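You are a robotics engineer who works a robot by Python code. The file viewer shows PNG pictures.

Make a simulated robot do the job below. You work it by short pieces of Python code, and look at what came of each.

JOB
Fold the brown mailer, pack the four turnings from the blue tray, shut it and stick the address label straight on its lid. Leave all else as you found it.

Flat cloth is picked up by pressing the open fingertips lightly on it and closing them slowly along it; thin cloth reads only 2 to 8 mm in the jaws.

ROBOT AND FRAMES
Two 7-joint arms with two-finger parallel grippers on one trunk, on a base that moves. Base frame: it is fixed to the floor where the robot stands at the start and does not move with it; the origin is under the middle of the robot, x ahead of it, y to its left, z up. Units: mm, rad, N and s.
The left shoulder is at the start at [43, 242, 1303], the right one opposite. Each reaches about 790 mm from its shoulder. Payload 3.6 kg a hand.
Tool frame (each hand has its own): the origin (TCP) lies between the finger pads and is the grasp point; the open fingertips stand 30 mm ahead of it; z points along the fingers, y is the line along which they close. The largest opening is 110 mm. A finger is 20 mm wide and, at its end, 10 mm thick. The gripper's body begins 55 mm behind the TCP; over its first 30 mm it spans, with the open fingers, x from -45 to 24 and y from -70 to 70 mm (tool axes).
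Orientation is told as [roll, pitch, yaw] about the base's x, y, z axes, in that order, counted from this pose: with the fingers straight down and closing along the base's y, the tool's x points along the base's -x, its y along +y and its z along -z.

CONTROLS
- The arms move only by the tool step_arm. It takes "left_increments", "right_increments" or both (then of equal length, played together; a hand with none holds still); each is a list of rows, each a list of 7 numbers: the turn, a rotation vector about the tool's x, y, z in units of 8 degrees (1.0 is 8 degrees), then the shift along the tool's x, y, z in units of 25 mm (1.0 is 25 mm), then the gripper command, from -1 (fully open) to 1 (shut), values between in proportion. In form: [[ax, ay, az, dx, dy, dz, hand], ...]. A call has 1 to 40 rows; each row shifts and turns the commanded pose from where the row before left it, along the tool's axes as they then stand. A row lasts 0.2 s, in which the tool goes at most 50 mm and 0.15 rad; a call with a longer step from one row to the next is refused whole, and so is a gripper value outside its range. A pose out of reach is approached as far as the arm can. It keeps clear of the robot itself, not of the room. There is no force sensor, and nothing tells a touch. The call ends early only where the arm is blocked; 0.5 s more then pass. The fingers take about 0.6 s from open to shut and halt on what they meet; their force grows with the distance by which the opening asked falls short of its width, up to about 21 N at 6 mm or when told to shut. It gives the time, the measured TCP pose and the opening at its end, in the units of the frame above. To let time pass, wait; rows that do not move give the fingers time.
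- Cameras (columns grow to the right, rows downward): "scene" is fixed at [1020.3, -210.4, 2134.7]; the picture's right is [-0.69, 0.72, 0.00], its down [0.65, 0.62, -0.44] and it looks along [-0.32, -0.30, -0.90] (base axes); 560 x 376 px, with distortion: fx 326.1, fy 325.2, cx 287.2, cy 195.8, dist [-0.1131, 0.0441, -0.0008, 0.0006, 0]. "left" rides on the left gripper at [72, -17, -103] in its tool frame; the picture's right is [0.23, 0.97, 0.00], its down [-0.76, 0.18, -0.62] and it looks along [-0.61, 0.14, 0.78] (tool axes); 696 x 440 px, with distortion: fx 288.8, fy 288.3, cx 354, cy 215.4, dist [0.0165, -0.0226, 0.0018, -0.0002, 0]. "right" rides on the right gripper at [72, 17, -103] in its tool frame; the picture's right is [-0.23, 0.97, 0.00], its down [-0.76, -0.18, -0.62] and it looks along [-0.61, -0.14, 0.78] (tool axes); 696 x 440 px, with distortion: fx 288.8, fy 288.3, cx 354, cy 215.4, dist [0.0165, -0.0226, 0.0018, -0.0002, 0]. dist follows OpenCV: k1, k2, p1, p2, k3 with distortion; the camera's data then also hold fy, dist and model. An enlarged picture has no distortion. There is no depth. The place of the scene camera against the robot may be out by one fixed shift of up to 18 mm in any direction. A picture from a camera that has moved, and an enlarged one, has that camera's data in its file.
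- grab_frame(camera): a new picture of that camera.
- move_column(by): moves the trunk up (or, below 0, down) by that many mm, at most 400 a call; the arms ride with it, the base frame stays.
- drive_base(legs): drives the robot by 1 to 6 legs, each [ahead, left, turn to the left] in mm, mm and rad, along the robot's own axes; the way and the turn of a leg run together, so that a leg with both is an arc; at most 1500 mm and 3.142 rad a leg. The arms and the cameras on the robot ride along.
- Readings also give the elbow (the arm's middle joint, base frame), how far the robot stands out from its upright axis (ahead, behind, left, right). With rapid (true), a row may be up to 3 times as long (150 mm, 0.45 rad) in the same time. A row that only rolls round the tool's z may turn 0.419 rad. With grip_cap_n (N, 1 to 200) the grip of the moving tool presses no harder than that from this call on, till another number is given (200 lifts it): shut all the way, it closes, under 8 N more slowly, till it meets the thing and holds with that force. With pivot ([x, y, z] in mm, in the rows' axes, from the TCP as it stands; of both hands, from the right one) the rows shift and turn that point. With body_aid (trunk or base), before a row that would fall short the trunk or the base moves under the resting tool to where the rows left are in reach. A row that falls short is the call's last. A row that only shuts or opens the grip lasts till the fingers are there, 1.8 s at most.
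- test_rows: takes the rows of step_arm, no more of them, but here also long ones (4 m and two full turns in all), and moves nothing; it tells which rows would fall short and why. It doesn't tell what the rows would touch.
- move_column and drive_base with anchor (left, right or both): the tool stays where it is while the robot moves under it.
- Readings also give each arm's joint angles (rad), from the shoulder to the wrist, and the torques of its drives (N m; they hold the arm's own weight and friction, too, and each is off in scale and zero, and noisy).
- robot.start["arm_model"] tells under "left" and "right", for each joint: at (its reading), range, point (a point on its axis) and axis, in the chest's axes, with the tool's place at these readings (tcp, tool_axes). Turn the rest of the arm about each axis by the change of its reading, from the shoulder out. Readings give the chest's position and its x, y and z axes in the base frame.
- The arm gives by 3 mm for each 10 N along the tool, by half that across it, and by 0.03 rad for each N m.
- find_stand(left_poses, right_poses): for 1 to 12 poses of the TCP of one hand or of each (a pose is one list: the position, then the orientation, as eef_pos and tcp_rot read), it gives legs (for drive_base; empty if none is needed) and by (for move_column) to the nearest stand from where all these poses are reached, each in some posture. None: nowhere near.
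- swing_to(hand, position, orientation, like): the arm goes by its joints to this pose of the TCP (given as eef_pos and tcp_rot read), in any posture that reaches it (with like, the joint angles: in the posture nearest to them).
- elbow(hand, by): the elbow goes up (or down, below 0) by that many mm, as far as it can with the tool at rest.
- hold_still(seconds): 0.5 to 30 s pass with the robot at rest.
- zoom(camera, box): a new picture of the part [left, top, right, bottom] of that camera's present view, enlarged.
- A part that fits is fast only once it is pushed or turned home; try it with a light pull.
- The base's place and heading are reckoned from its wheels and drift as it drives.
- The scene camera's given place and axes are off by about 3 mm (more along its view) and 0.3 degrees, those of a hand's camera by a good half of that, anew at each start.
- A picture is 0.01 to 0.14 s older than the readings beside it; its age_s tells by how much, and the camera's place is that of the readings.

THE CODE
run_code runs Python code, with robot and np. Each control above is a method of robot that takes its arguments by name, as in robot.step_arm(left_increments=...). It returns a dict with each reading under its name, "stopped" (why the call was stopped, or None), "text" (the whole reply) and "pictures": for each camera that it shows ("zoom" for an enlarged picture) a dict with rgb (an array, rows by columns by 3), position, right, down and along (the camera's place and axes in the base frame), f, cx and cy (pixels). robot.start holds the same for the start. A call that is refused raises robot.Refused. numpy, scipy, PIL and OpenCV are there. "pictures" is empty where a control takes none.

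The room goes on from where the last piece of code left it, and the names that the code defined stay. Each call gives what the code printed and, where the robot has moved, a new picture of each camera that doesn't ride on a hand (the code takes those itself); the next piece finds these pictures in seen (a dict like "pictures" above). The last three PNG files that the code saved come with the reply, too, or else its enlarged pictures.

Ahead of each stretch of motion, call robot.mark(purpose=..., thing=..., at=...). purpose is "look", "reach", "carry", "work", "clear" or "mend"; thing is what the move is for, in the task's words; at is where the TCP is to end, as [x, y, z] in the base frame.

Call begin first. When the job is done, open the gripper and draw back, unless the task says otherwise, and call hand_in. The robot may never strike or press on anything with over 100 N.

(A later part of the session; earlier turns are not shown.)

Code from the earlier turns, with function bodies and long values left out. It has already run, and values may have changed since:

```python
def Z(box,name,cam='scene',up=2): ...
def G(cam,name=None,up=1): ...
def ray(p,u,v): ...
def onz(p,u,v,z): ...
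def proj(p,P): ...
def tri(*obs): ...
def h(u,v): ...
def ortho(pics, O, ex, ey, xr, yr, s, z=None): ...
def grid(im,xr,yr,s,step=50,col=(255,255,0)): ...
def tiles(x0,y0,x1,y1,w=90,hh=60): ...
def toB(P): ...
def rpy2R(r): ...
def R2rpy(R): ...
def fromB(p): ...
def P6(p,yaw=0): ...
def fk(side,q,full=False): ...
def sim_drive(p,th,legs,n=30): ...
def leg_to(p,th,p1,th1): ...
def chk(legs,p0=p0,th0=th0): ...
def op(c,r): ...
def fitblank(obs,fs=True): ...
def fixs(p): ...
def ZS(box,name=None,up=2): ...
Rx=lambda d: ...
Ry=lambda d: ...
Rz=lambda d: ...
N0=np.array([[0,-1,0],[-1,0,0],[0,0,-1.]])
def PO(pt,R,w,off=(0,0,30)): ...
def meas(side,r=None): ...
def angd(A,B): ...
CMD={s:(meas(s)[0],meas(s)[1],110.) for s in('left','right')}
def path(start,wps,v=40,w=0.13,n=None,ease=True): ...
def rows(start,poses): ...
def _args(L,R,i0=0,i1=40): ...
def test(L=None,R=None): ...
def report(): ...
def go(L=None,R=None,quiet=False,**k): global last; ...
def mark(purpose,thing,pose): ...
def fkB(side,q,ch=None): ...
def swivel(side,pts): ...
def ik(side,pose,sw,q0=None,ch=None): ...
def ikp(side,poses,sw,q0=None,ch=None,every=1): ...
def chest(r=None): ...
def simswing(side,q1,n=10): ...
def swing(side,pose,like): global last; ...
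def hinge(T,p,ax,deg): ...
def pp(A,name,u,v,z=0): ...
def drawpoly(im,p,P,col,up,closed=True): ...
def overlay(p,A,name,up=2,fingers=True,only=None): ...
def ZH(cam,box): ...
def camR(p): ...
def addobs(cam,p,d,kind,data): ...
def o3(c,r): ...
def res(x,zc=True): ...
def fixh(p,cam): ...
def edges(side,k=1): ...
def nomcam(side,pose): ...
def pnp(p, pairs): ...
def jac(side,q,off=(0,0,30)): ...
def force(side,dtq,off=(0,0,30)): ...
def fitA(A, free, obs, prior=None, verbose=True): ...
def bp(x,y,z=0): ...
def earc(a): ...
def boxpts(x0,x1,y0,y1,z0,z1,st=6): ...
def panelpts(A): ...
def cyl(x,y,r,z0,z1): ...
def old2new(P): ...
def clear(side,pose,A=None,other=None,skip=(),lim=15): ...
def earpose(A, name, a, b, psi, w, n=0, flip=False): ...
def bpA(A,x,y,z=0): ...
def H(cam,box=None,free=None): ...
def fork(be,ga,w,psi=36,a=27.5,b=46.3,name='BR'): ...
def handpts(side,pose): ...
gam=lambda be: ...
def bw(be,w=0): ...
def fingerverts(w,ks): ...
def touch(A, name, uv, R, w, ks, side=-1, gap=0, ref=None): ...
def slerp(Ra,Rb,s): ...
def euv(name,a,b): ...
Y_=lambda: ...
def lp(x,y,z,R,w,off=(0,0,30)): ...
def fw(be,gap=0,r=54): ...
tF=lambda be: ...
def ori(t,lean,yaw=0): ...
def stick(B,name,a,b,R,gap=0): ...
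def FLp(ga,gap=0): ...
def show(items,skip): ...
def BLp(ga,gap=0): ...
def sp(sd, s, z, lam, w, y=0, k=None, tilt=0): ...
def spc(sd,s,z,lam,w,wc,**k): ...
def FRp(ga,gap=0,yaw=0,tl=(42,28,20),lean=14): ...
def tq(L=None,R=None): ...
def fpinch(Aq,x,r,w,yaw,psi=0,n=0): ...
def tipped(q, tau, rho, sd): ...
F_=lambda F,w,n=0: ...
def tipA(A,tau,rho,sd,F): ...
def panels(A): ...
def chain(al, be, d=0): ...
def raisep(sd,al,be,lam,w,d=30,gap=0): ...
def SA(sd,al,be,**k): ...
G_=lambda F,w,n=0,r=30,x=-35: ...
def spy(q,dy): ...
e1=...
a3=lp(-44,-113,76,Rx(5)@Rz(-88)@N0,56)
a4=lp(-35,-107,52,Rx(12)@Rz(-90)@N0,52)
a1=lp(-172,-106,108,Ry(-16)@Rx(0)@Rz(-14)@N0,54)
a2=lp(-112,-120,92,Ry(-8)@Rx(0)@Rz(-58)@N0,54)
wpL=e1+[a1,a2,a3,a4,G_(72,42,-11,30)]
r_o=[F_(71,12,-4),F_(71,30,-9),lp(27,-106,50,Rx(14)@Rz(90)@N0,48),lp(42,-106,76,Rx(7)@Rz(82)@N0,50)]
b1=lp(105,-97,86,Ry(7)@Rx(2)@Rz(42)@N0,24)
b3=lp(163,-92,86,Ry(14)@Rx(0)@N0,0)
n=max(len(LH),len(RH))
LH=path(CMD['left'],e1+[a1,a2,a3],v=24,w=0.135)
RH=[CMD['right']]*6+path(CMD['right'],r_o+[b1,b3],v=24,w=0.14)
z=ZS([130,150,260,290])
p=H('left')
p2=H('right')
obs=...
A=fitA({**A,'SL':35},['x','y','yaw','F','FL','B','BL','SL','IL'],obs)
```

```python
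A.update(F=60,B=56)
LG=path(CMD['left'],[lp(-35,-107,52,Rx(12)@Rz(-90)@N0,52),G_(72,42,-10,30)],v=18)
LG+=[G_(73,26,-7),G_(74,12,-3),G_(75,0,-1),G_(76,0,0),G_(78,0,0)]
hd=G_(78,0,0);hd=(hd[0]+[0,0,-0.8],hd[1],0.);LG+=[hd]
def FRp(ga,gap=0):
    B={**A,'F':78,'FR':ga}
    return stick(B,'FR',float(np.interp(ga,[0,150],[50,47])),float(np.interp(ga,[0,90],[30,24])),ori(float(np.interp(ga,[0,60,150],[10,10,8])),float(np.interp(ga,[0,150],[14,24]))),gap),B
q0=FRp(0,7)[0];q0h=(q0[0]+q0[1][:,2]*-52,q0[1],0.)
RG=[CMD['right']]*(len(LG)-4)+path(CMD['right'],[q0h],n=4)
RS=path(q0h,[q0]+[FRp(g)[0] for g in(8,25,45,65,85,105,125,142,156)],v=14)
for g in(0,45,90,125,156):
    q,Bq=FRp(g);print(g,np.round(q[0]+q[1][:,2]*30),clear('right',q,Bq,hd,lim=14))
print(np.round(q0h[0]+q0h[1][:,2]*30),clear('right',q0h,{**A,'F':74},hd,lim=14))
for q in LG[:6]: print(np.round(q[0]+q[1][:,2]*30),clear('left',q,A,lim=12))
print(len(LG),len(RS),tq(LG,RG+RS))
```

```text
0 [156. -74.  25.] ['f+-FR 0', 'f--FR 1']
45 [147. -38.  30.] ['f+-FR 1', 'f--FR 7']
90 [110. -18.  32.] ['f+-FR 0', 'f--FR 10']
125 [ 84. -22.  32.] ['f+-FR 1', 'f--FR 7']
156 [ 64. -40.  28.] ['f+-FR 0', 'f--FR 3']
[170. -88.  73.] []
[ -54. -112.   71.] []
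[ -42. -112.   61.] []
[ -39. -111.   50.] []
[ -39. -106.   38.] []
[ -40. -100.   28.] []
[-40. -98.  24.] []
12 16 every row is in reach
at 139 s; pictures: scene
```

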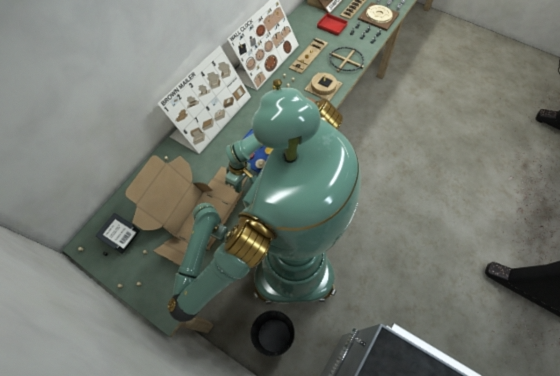

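```python
q0h=(q0[0]+q0[1][:,2]*-57,q0[1],0.)
RG=[CMD['right']]*(len(LG)-4)+path(CMD['right'],[q0h],n=4)
mark('reach','front wall of the mailer (hold it)',LG[-1])
go(LG,RG)
A['F']=78
z=ZS([130,150,260,290]);overlay(z,A,'z1.png')
p=H('left');overlay(p,A,'z2.png')
p2=H('right');overlay(p2,A,'z3.png')
```

```text
left tcp [-42.4 -93.1  57.9] tip [-43.2 -86.7  28.6] err [-1.2 -1.7  1.7] rot err [0.3 0.1 0.1] w 2.8 / 0.0 elbow [-301. -248.  223.]
   q [0.473, 0.785, -1.15, 2.342, 1.164, -2.047, 0.442] tq [6.22, 4.26, 2.8, 3.59, -0.16, -0.23, 0.05]
right tcp [177.8 -94.5 106.8] tip [170.1 -90.4  78.1] err [-1.4 -1.4  0.1] rot err [-0.3 -0.   0. ] w 0.0 / 0.0 elbow [ 500. -135.  194.]
   q [0.592, 0.489, -1.211, 2.353, 1.316, -2.121, 2.178] tq [7.64, -0.45, 4.3, 3.93, -0.02, 0.09, -0.01]
t 142.1 stopped None chest [ 151.  -337.7  439.5]
at 142 s; pictures: scene, z1.png, z2.png, z3.png
```

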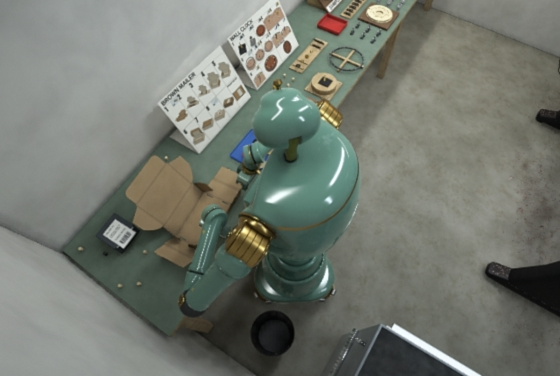

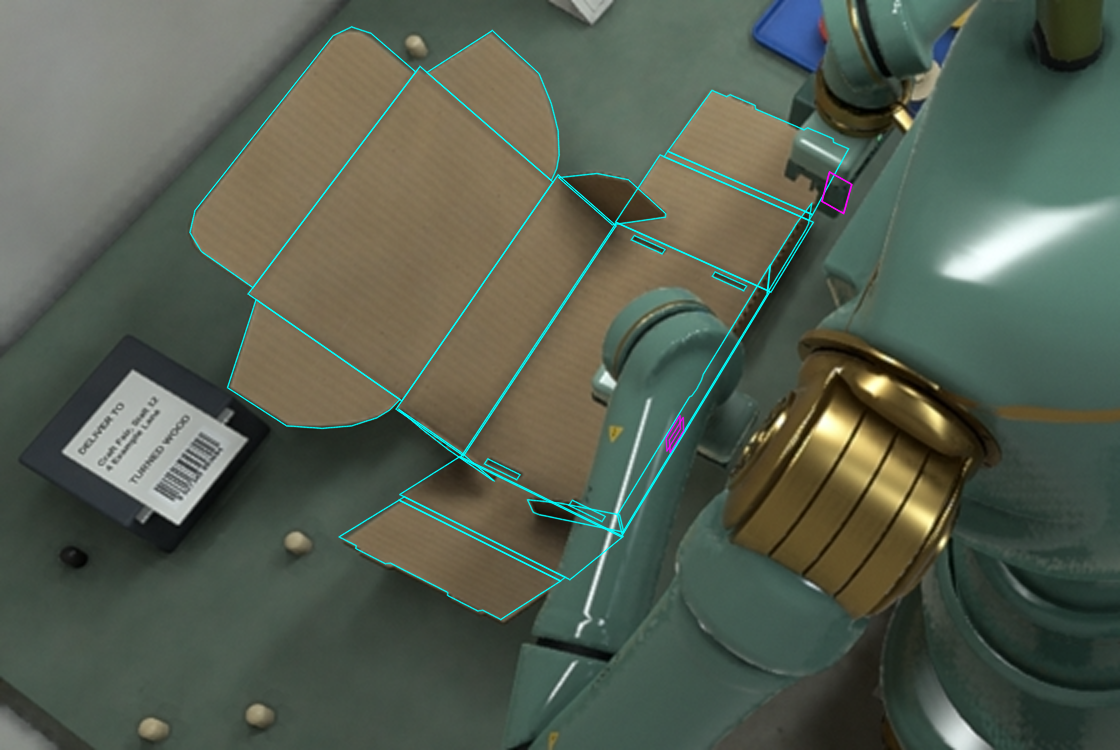

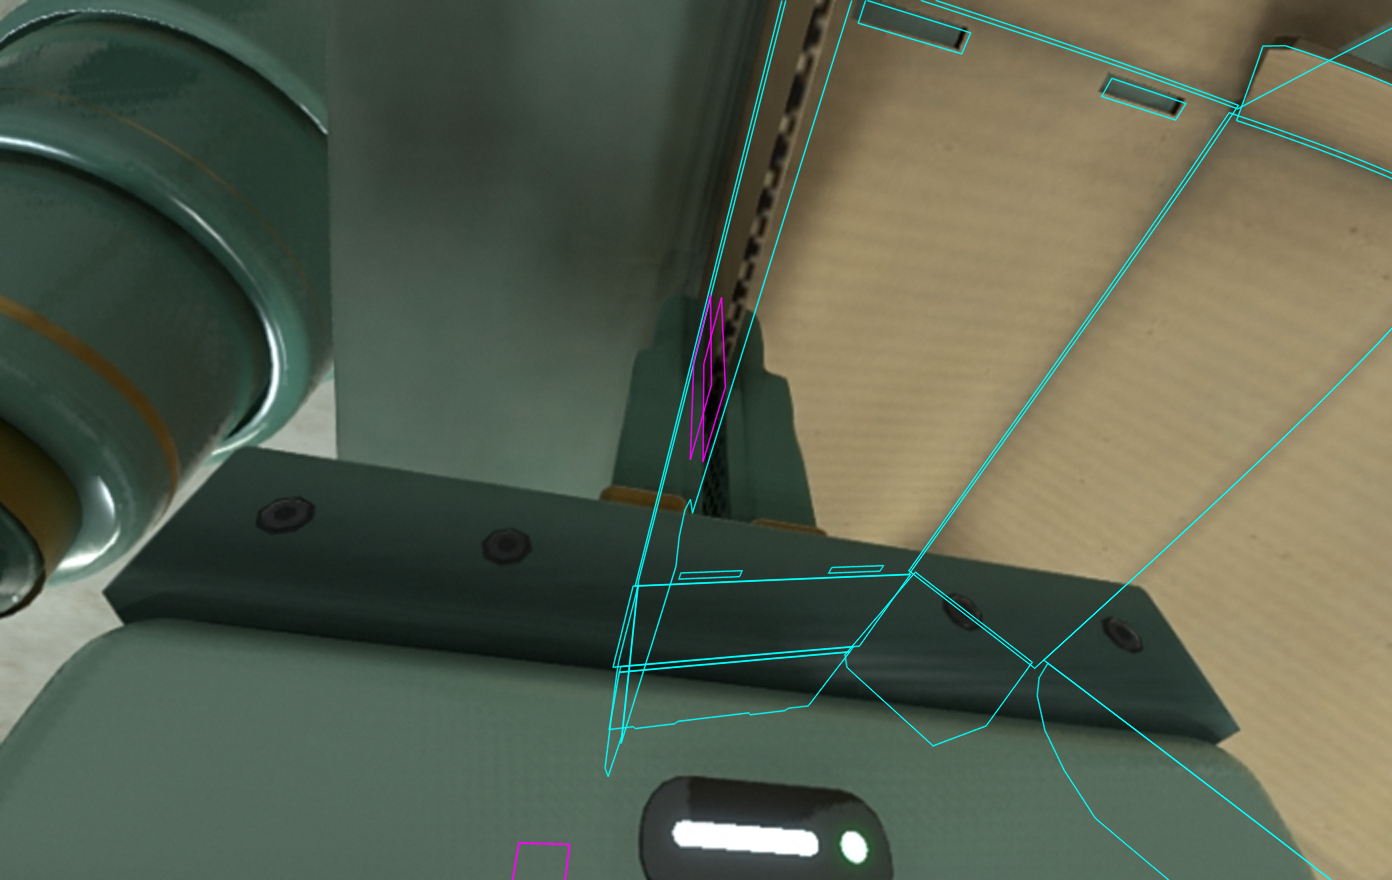

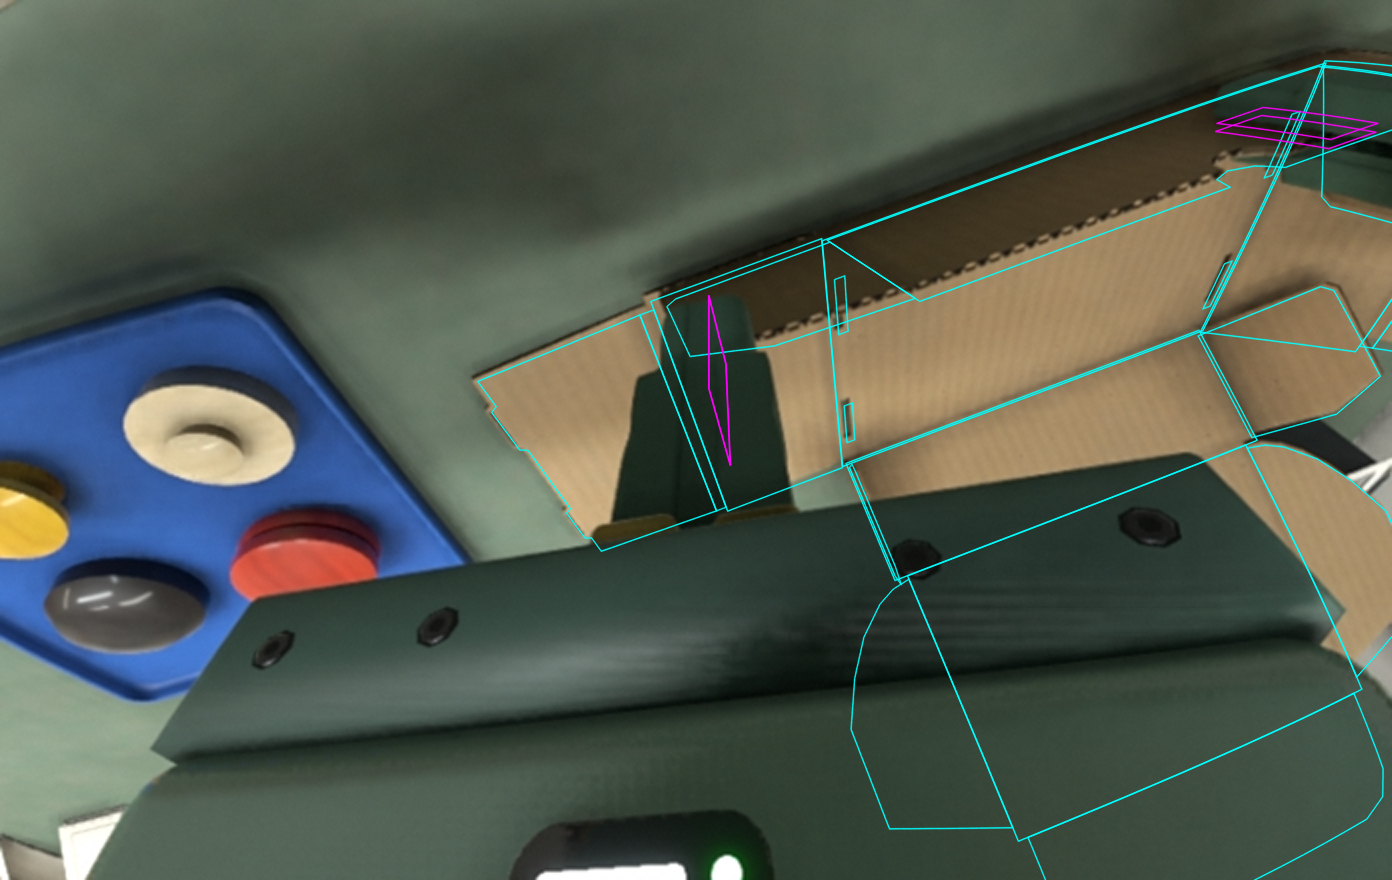

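```python
A['F']=76
def FRp(ga,gap=0):
    B={**A,'FR':ga}
    return stick(B,'FR',float(np.interp(ga,[0,150],[50,47])),float(np.interp(ga,[0,90],[30,24])),ori(float(np.interp(ga,[0,60,150],[10,10,8])),float(np.interp(ga,[0,150],[14,24]))),gap),B
RS=path(CMD['right'],[FRp(0,6)[0]]+[FRp(g)[0] for g in(8,25,45,65,85,105,125,145,165)],v=15)
q,Bq=FRp(165);print(clear('right',q,Bq,CMD['left'],lim=14),len(RS),tq(None,RS))
mark('work','right front ear of the mailer (fold in)',RS[-1])
go(None,RS)
z=ZS([130,150,260,290]);overlay(z,Bq,'z1.png')
p2=H('right');overlay(p2,Bq,'z3.png')
```

```text
['f+-F 13', 'f+-FR 1', 'f--F 12', 'f--FR 2'] 16 every row is in reach
left tcp [-41.7 -92.4  56.4] tip [-42.5 -86.   27.1] err [-0.5 -1.   0.2] rot err [0.4 0.1 0.4] w 2.8 / 0.0 elbow [-301. -248.  226.]
   q [0.471, 0.787, -1.15, 2.342, 1.162, -2.046, 0.443] tq [6.01, 3.41, 2.45, 3.71, 0.05, 0.09, -0.1]
right tcp [ 70.8 -52.4  53.8] tip [ 58.4 -49.9  26.6] err [-1.7 -1.  -0.8] rot err [-0.3 -0.  -0.1] w 0.0 / 0.0 elbow [ 428. -134.  172.]
   q [0.567, 0.246, -1.192, 1.911, 1.082, -1.681, 1.805] tq [7.76, -3.72, 4.02, 4.85, 0.08, 0.49, -0.05]
t 145.6 stopped None chest [ 150.7 -337.7  439.5]
at 146 s; pictures: scene, z1.png, z3.png
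```

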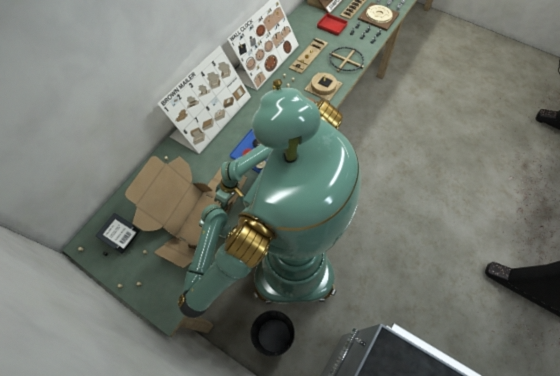

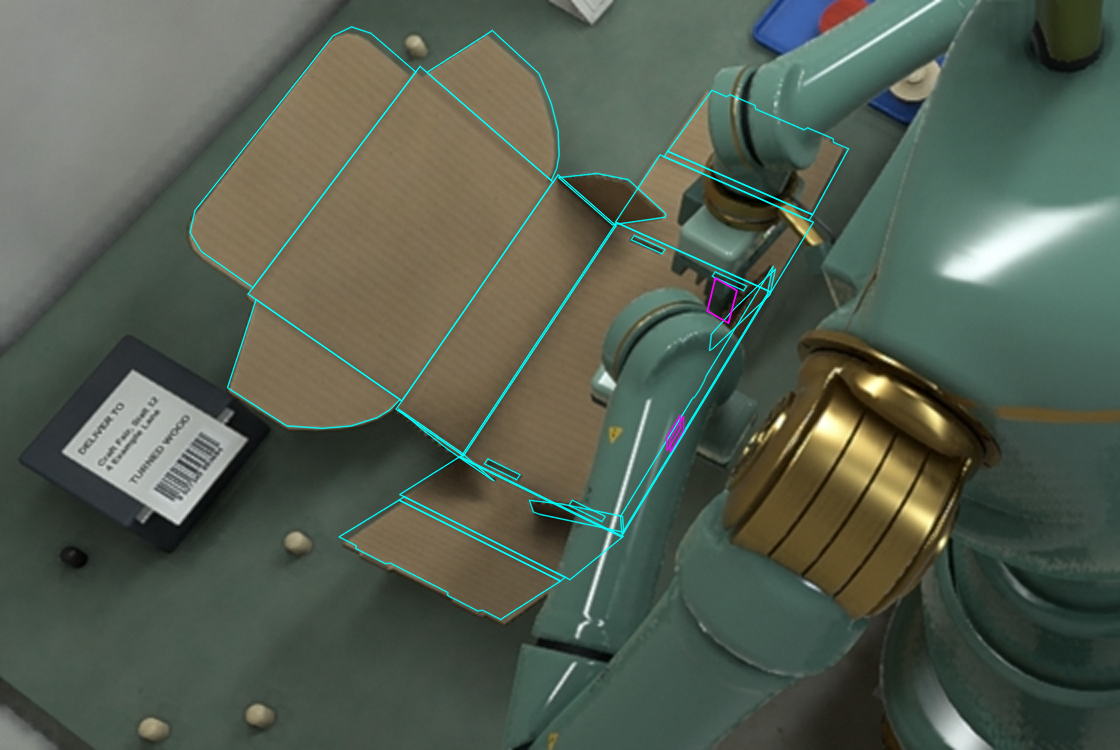

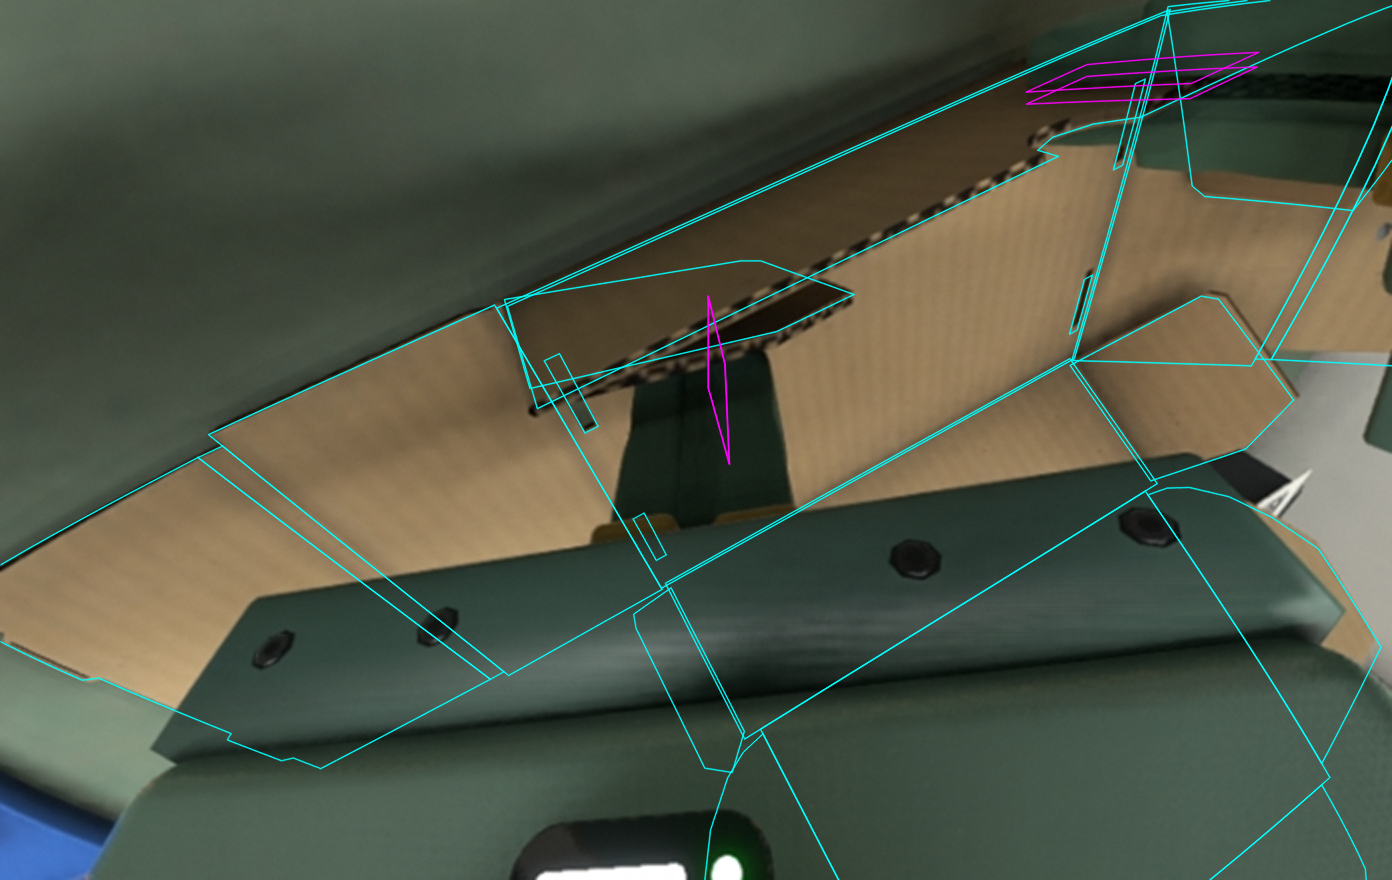

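```python
A.update(FR=81,BR=79)
rw=sp(1,156,9,38,60)
wpR=[FRp(g)[0] for g in(145,125,105,85,70)]+[lp(195,-10,38,Ry(24)@Rx(5)@N0,8),sp(1,140,34,32,44),sp(1,160,22,37,60),rw]
RA=path(CMD['right'],wpR,v=24)
up=tipped(G_(67,0),8,3.8,1)
LA=[CMD['left']]*(len(RA)-4)+path(CMD['left'],[up],n=6)
for i,q in enumerate(RA): print(i,np.round(q[0]+q[1][:,2]*30),clear('right',q,A,LA[i],lim=14))
At=tipA(A,8,3.8,1,67);print(clear('right',rw,At,up,lim=30),np.round(pp(At,'IR',262.6,0),1))
print(tq(LA,RA))
```

```text
0 [ 65. -39.  30.] ['f--FR 4']
1 [ 81. -25.  33.] ['f+-FR 7', 'f--FR -1']
2 [102. -19.  34.] ['f+-FR -0', 'f--FR -0']
3 [124. -23.  33.] ['f+-FR 6']
4 [142. -20.  33.] []
5 [157.  -6.  35.] []
6 [173.  10.  37.] []
7 [190.  19.  41.] []
8 [209.  26.  45.] []
9 [229.  29.  44.] []
10 [232.  29.  35.] ['f--table 13.8']
11 [229.  29.  27.] ['f--table 6.4', 'f--IR 13']
['f+-IR 12', 'f--table 6.4', 'f--tray 20', 'f--turn 23', 'f--IR 21', 'body-turn 26'] [241.9  31.8  34.9]
every row is in reach
at 146 s; pictures: scene
```

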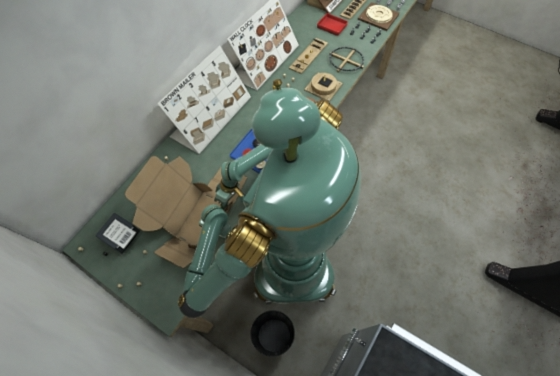

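```python
LA=[CMD['left']]*(len(RA)-3)+path(CMD['left'],[up],n=6)
mark('reach','right side wall of the mailer (outer edge)',RA[-1])
go(LA,RA)
z=ZS([130,150,260,290]);overlay(z,At,'z1.png')
p2=H('right');overlay(p2,At,'z3.png')
```

```text
left tcp [-45.5 -93.9  81.7] tip [-44.6 -85.9  52.8] err [ 1.1 -0.5 -0.4] rot err [-0.   0.1  0.1] w 2.8 / 0.0 elbow [-318. -256.  239.]
   q [0.466, 0.862, -1.108, 2.44, 1.145, -1.983, 0.428] tq [6.59, 4.41, 3.58, 4.65, -0.28, 0.04, 0.04]
right tcp [244.6  31.4  50.3] tip [226.2  29.   26.7] err [-2.7  0.1 -0.8] rot err [-0.2  0.   0.2] w 59.8 / 60.0 elbow [ 563. -160.  218.]
   q [0.503, 0.7, -0.836, 1.794, 1.703, -1.374, 1.007] tq [9.72, 4.36, 5.64, 4.12, 0.48, 0.48, -0.03]
t 149.0 stopped None chest [ 151.  -337.4  439.3]
at 149 s; pictures: scene, z1.png, z3.png
```

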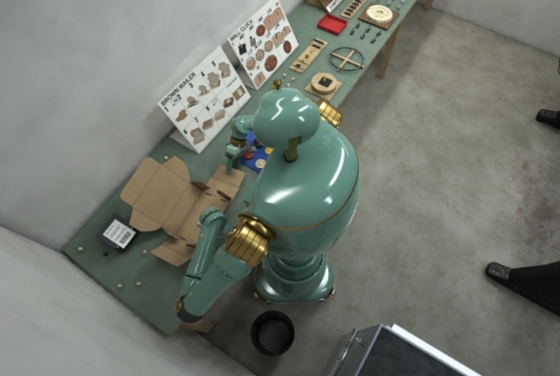

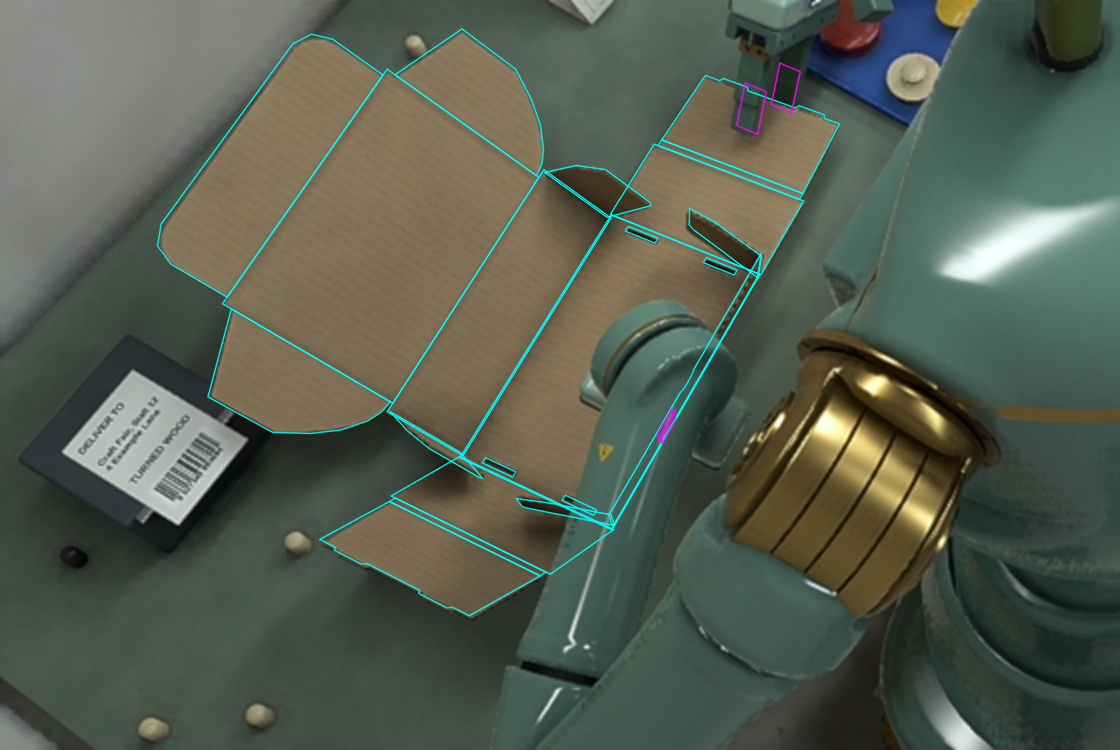

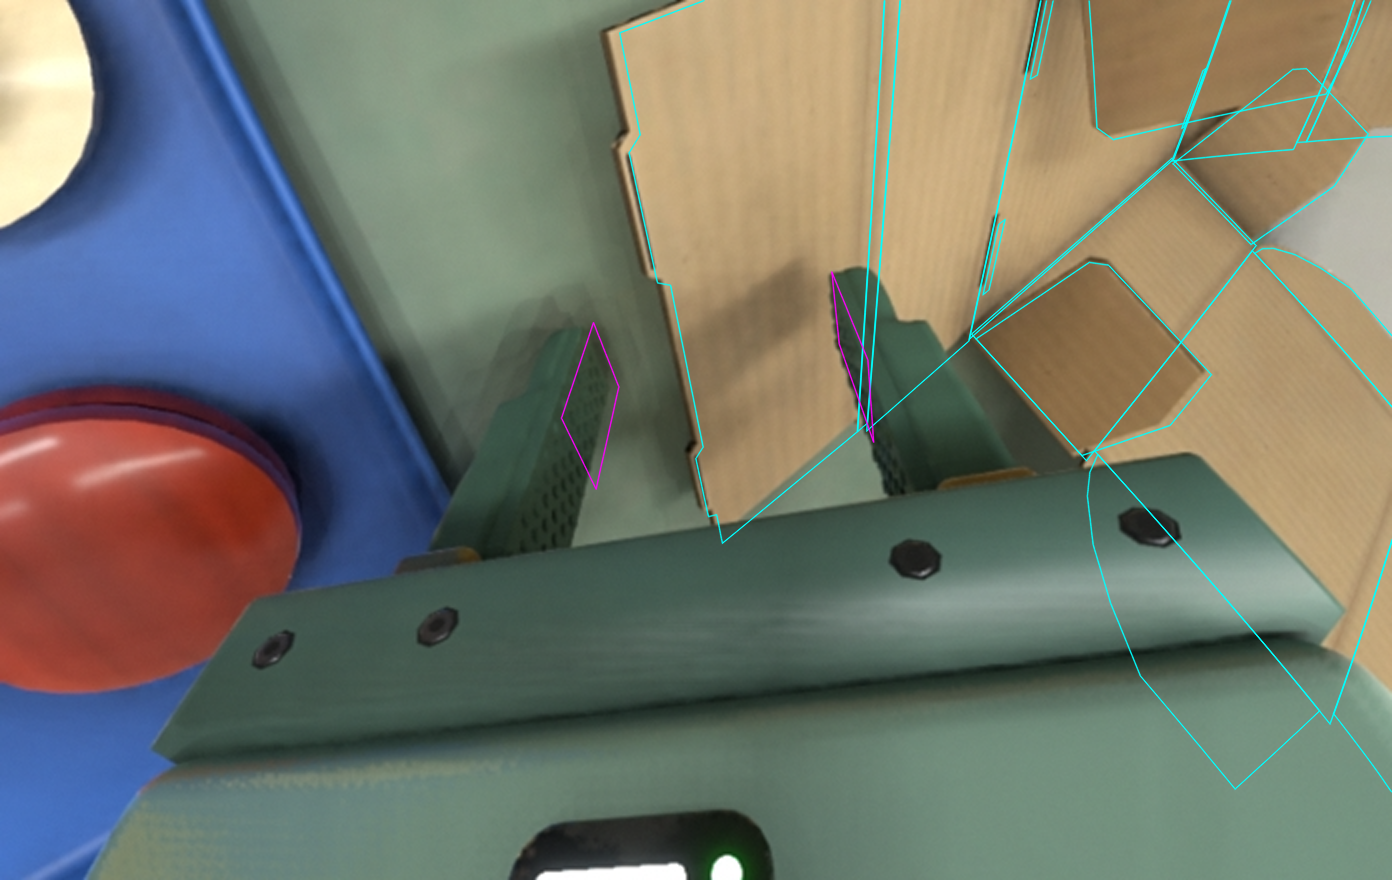

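```python
def pin(sd,al,ab,w=0,d=44):
    # pinch pose on the inner panel (absolute angle ab), the outer pad on its outer face
    P=chain(al,ab-al,d);return sp(sd,P[0],P[1],90-ab,max(w,2.5))[:2]+(float(w),)
steps=[(11,8,40,60,30),(16,11,40,58,30),(22,13,39,56,30),(32,14,36,52,31),(45,14,28,46,34),(55,14,18,36,38),(62,14,11,24,42)]
wp=[raisep(1,a,b,l,w,d=d) for a,b,l,w,d in steps]
RR=path(CMD['right'],[sp(1,131,9,40,60)]+wp,v=13)
RR+=[pin(1,63,80,12),pin(1,63.5,83,3),pin(1,64,87,0),pin(1,64.5,92,0),pin(1,65,96,0)]
dn=G_(70,0);dn=(dn[0]+[0,0,-0.5],dn[1],0.)
LD=[CMD['left']]*3+path(CMD['left'],[dn],n=5)
for q in RR: print(np.round(q[0]+q[1]@[0,-q[2]/2,30],1),round(q[2]),clear('right',q,None,dn,lim=20))
print(tq(LD,RR))
```

```text
[245.9  31.1   9. ] 60 ['f--table 6.3']
[233.4  29.6   9. ] 60 ['f--table 6.2']
[221.4  28.1  11.1] 60 ['f--table 8.2']
[216.8  27.5  21.5] 59 ['f--table 18.7']
[212.8  27.1  33.8] 57 []
[207.5  26.4  44.9] 56 []
[201.1  25.6  55.6] 54 []
[193.7  24.7  65.2] 52 []
[185.9  23.8  73.9] 49 []
[176.8  22.7  81.2] 47 []
[167.   21.5  87.2] 42 []
[156.3  20.2  91.5] 36 []
[147.9  19.2  93.5] 28 []
[144.3  18.7  94.1] 24 []
[138.7  18.   93.8] 12 []
[136.7  17.8  94.5] 3 []
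[132.9  17.3  95.2] 0 []
[129.9  17.   95.7] 0 []
[127.3  16.6  96. ] 0 []
every row is in reach
at 149 s; pictures: scene
```

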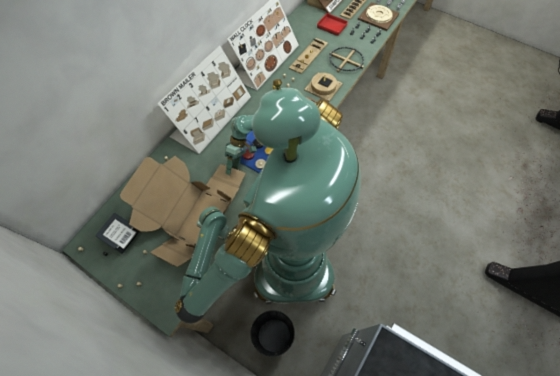

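```python
mark('work','right side wall of the mailer (raise)',RR[-1])
go(LD,RR)
A.update(F=68,SR=65,TR=15.5,IR=15.5)
z=ZS([130,150,260,290]);overlay(z,A,'z1.png')
p=H('left');overlay(p,A,'z2.png')
p2=H('right');overlay(p2,A,'z3.png')
```

```text
left tcp [ -39.1 -100.1   54.3] tip [-40.2 -89.8  26.1] err [ 1.2 -0.7  0.1] rot err [ 0.1 -0.3  0.3] w 2.8 / 0.0 elbow [-305. -268.  221.]
   q [0.394, 0.803, -1.194, 2.395, 0.906, -2.0, 0.452] tq [4.73, 4.62, 2.46, 4.52, -0.03, -0.1, -0.05]
right tcp [122.3  17.1 124.7] tip [125.2  17.4  94.8] err [-1.9  0.9 -1.1] rot err [-0.3  0.4  0.3] w 2.3 / 0.0 elbow [390. -14. 308.]
   q [1.189, 0.173, -1.466, 1.691, 1.881, -2.161, 2.185] tq [13.86, -1.52, 6.72, 1.65, -0.06, -0.38, 0.03]
t 153.2 stopped None chest [ 150.8 -337.5  439.4]
at 153 s; pictures: scene, z1.png, z2.png, z3.png
```

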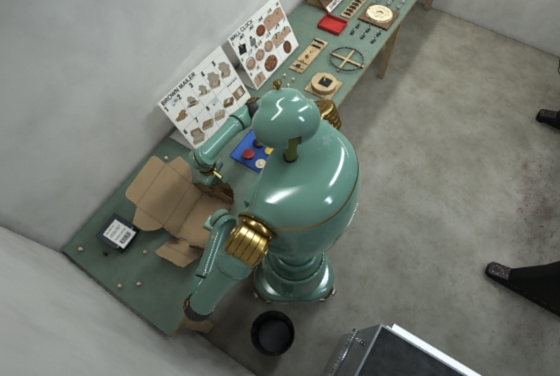

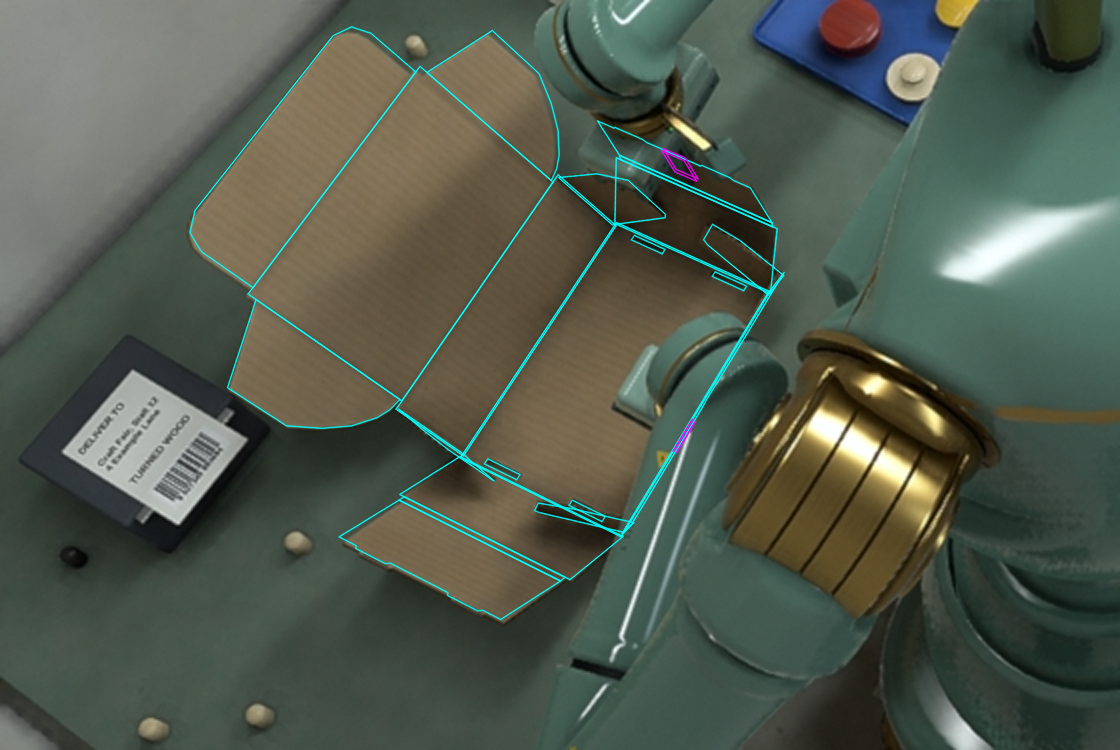

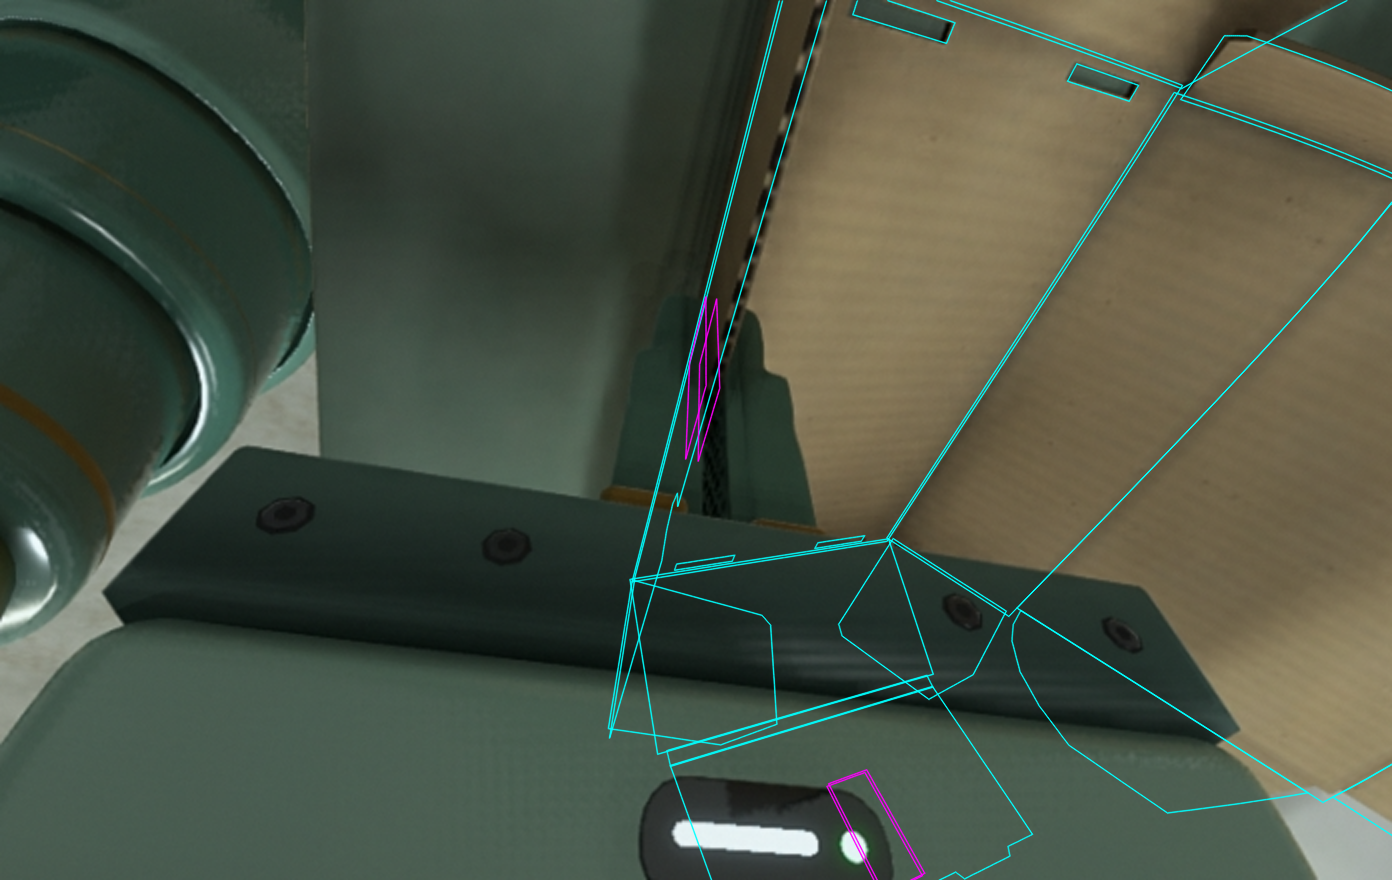

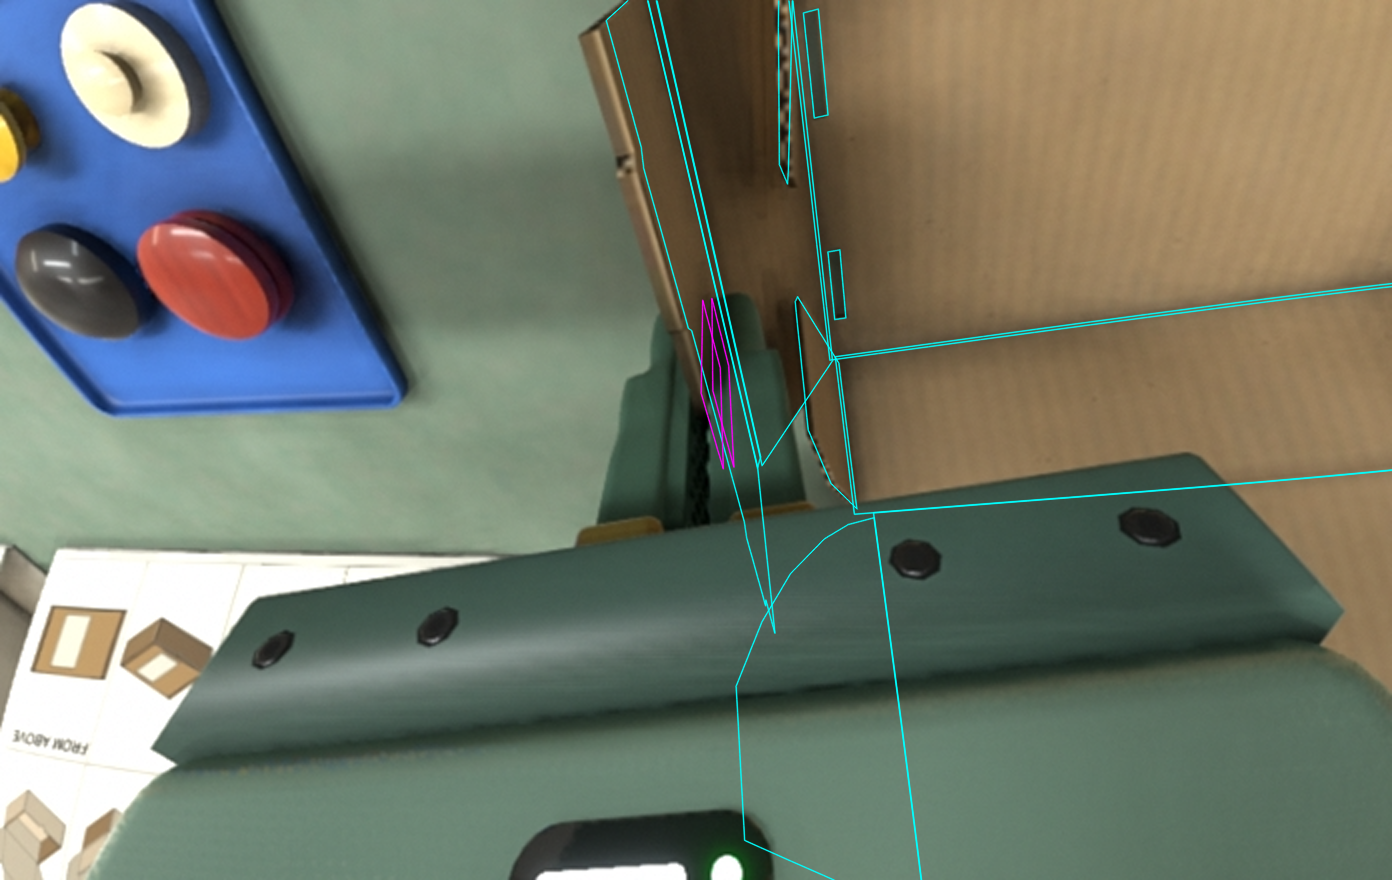

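```python
A.update(F=60)
RY=Rz(-90)@N0
l_o=[G_(70,12,-3),G_(70,30,-8),lp(-36,-105,48,Rx(14)@RY,46),lp(-42,-102,76,Rx(6)@RY,50)]
hov=lp(-125,2,98,RY,108)
LE=path(CMD['left'],l_o+[lp(-70,-66,98,Rx(2)@RY,70),lp(-110,-14,102,RY,100),hov],v=24)
for q in LE: print(np.round(q[0]+q[1][:,2]*30),round(q[2]),clear('left',q,A,CMD['right'],lim=14))
print(tq(LE))
```

```text
[-40. -99.  24.] 32 ['f+-F 10', 'f--F 12']
[ -40. -109.   46.] 45 []
[ -43. -109.   67.] 49 []
[ -51. -103.   82.] 54 []
[-65. -89.  93.] 62 []
[-80. -74.  98.] 71 []
[-94. -58. 100.] 81 []
[-109.  -43.  102.] 90 []
[-125.  -28.  102.] 100 []
[-136.  -18.  100.] 106 []
[-141.  -14.   98.] 108 []
every row is in reach
at 153 s; pictures: scene
```

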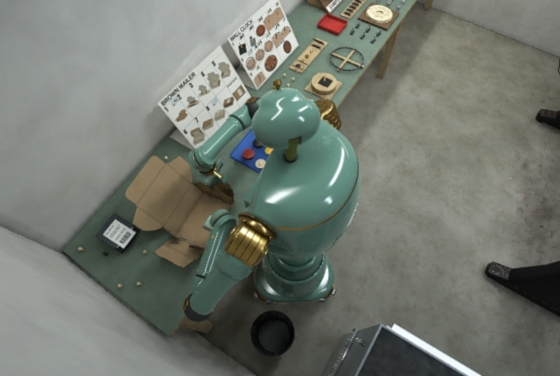

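```python
LE=[G_(70,10,-3)]+LE
mark('reach','both left ears of the mailer (to stand the walls up)',LE[-1])
go(LE)
z=ZS([130,150,260,290]);overlay(z,A,'z1.png')
p=H('left');overlay(p,A,'z2.png')
p2=H('right');overlay(p2,A,'z3.png')
```

```text
left tcp [-141.2  -14.2  126.5] tip [-141.1  -14.3   96.5] err [ 0.1 -0.2 -1.5] rot err [-0.1 -0.2 -0.2] w 105.7 / 108.0 elbow [-342. -224.  282.]
   q [0.661, 0.923, -0.813, 2.103, 1.829, -2.169, 0.145] tq [10.01, 6.45, 5.11, 3.1, -0.09, 0.02, 0.13]
right tcp [122.4  17.4 124.8] tip [125.3  17.6  94.9] err [-1.8  1.1 -1. ] rot err [-0.3  0.4  0.3] w 2.2 / 0.0 elbow [390. -14. 308.]
   q [1.189, 0.173, -1.466, 1.689, 1.883, -2.162, 2.185] tq [13.4, -1.74, 6.62, 2.04, -0.06, -0.11, 0.06]
t 155.9 stopped None chest [ 150.6 -337.4  439.6]
at 156 s; pictures: scene, z1.png, z2.png, z3.png
```

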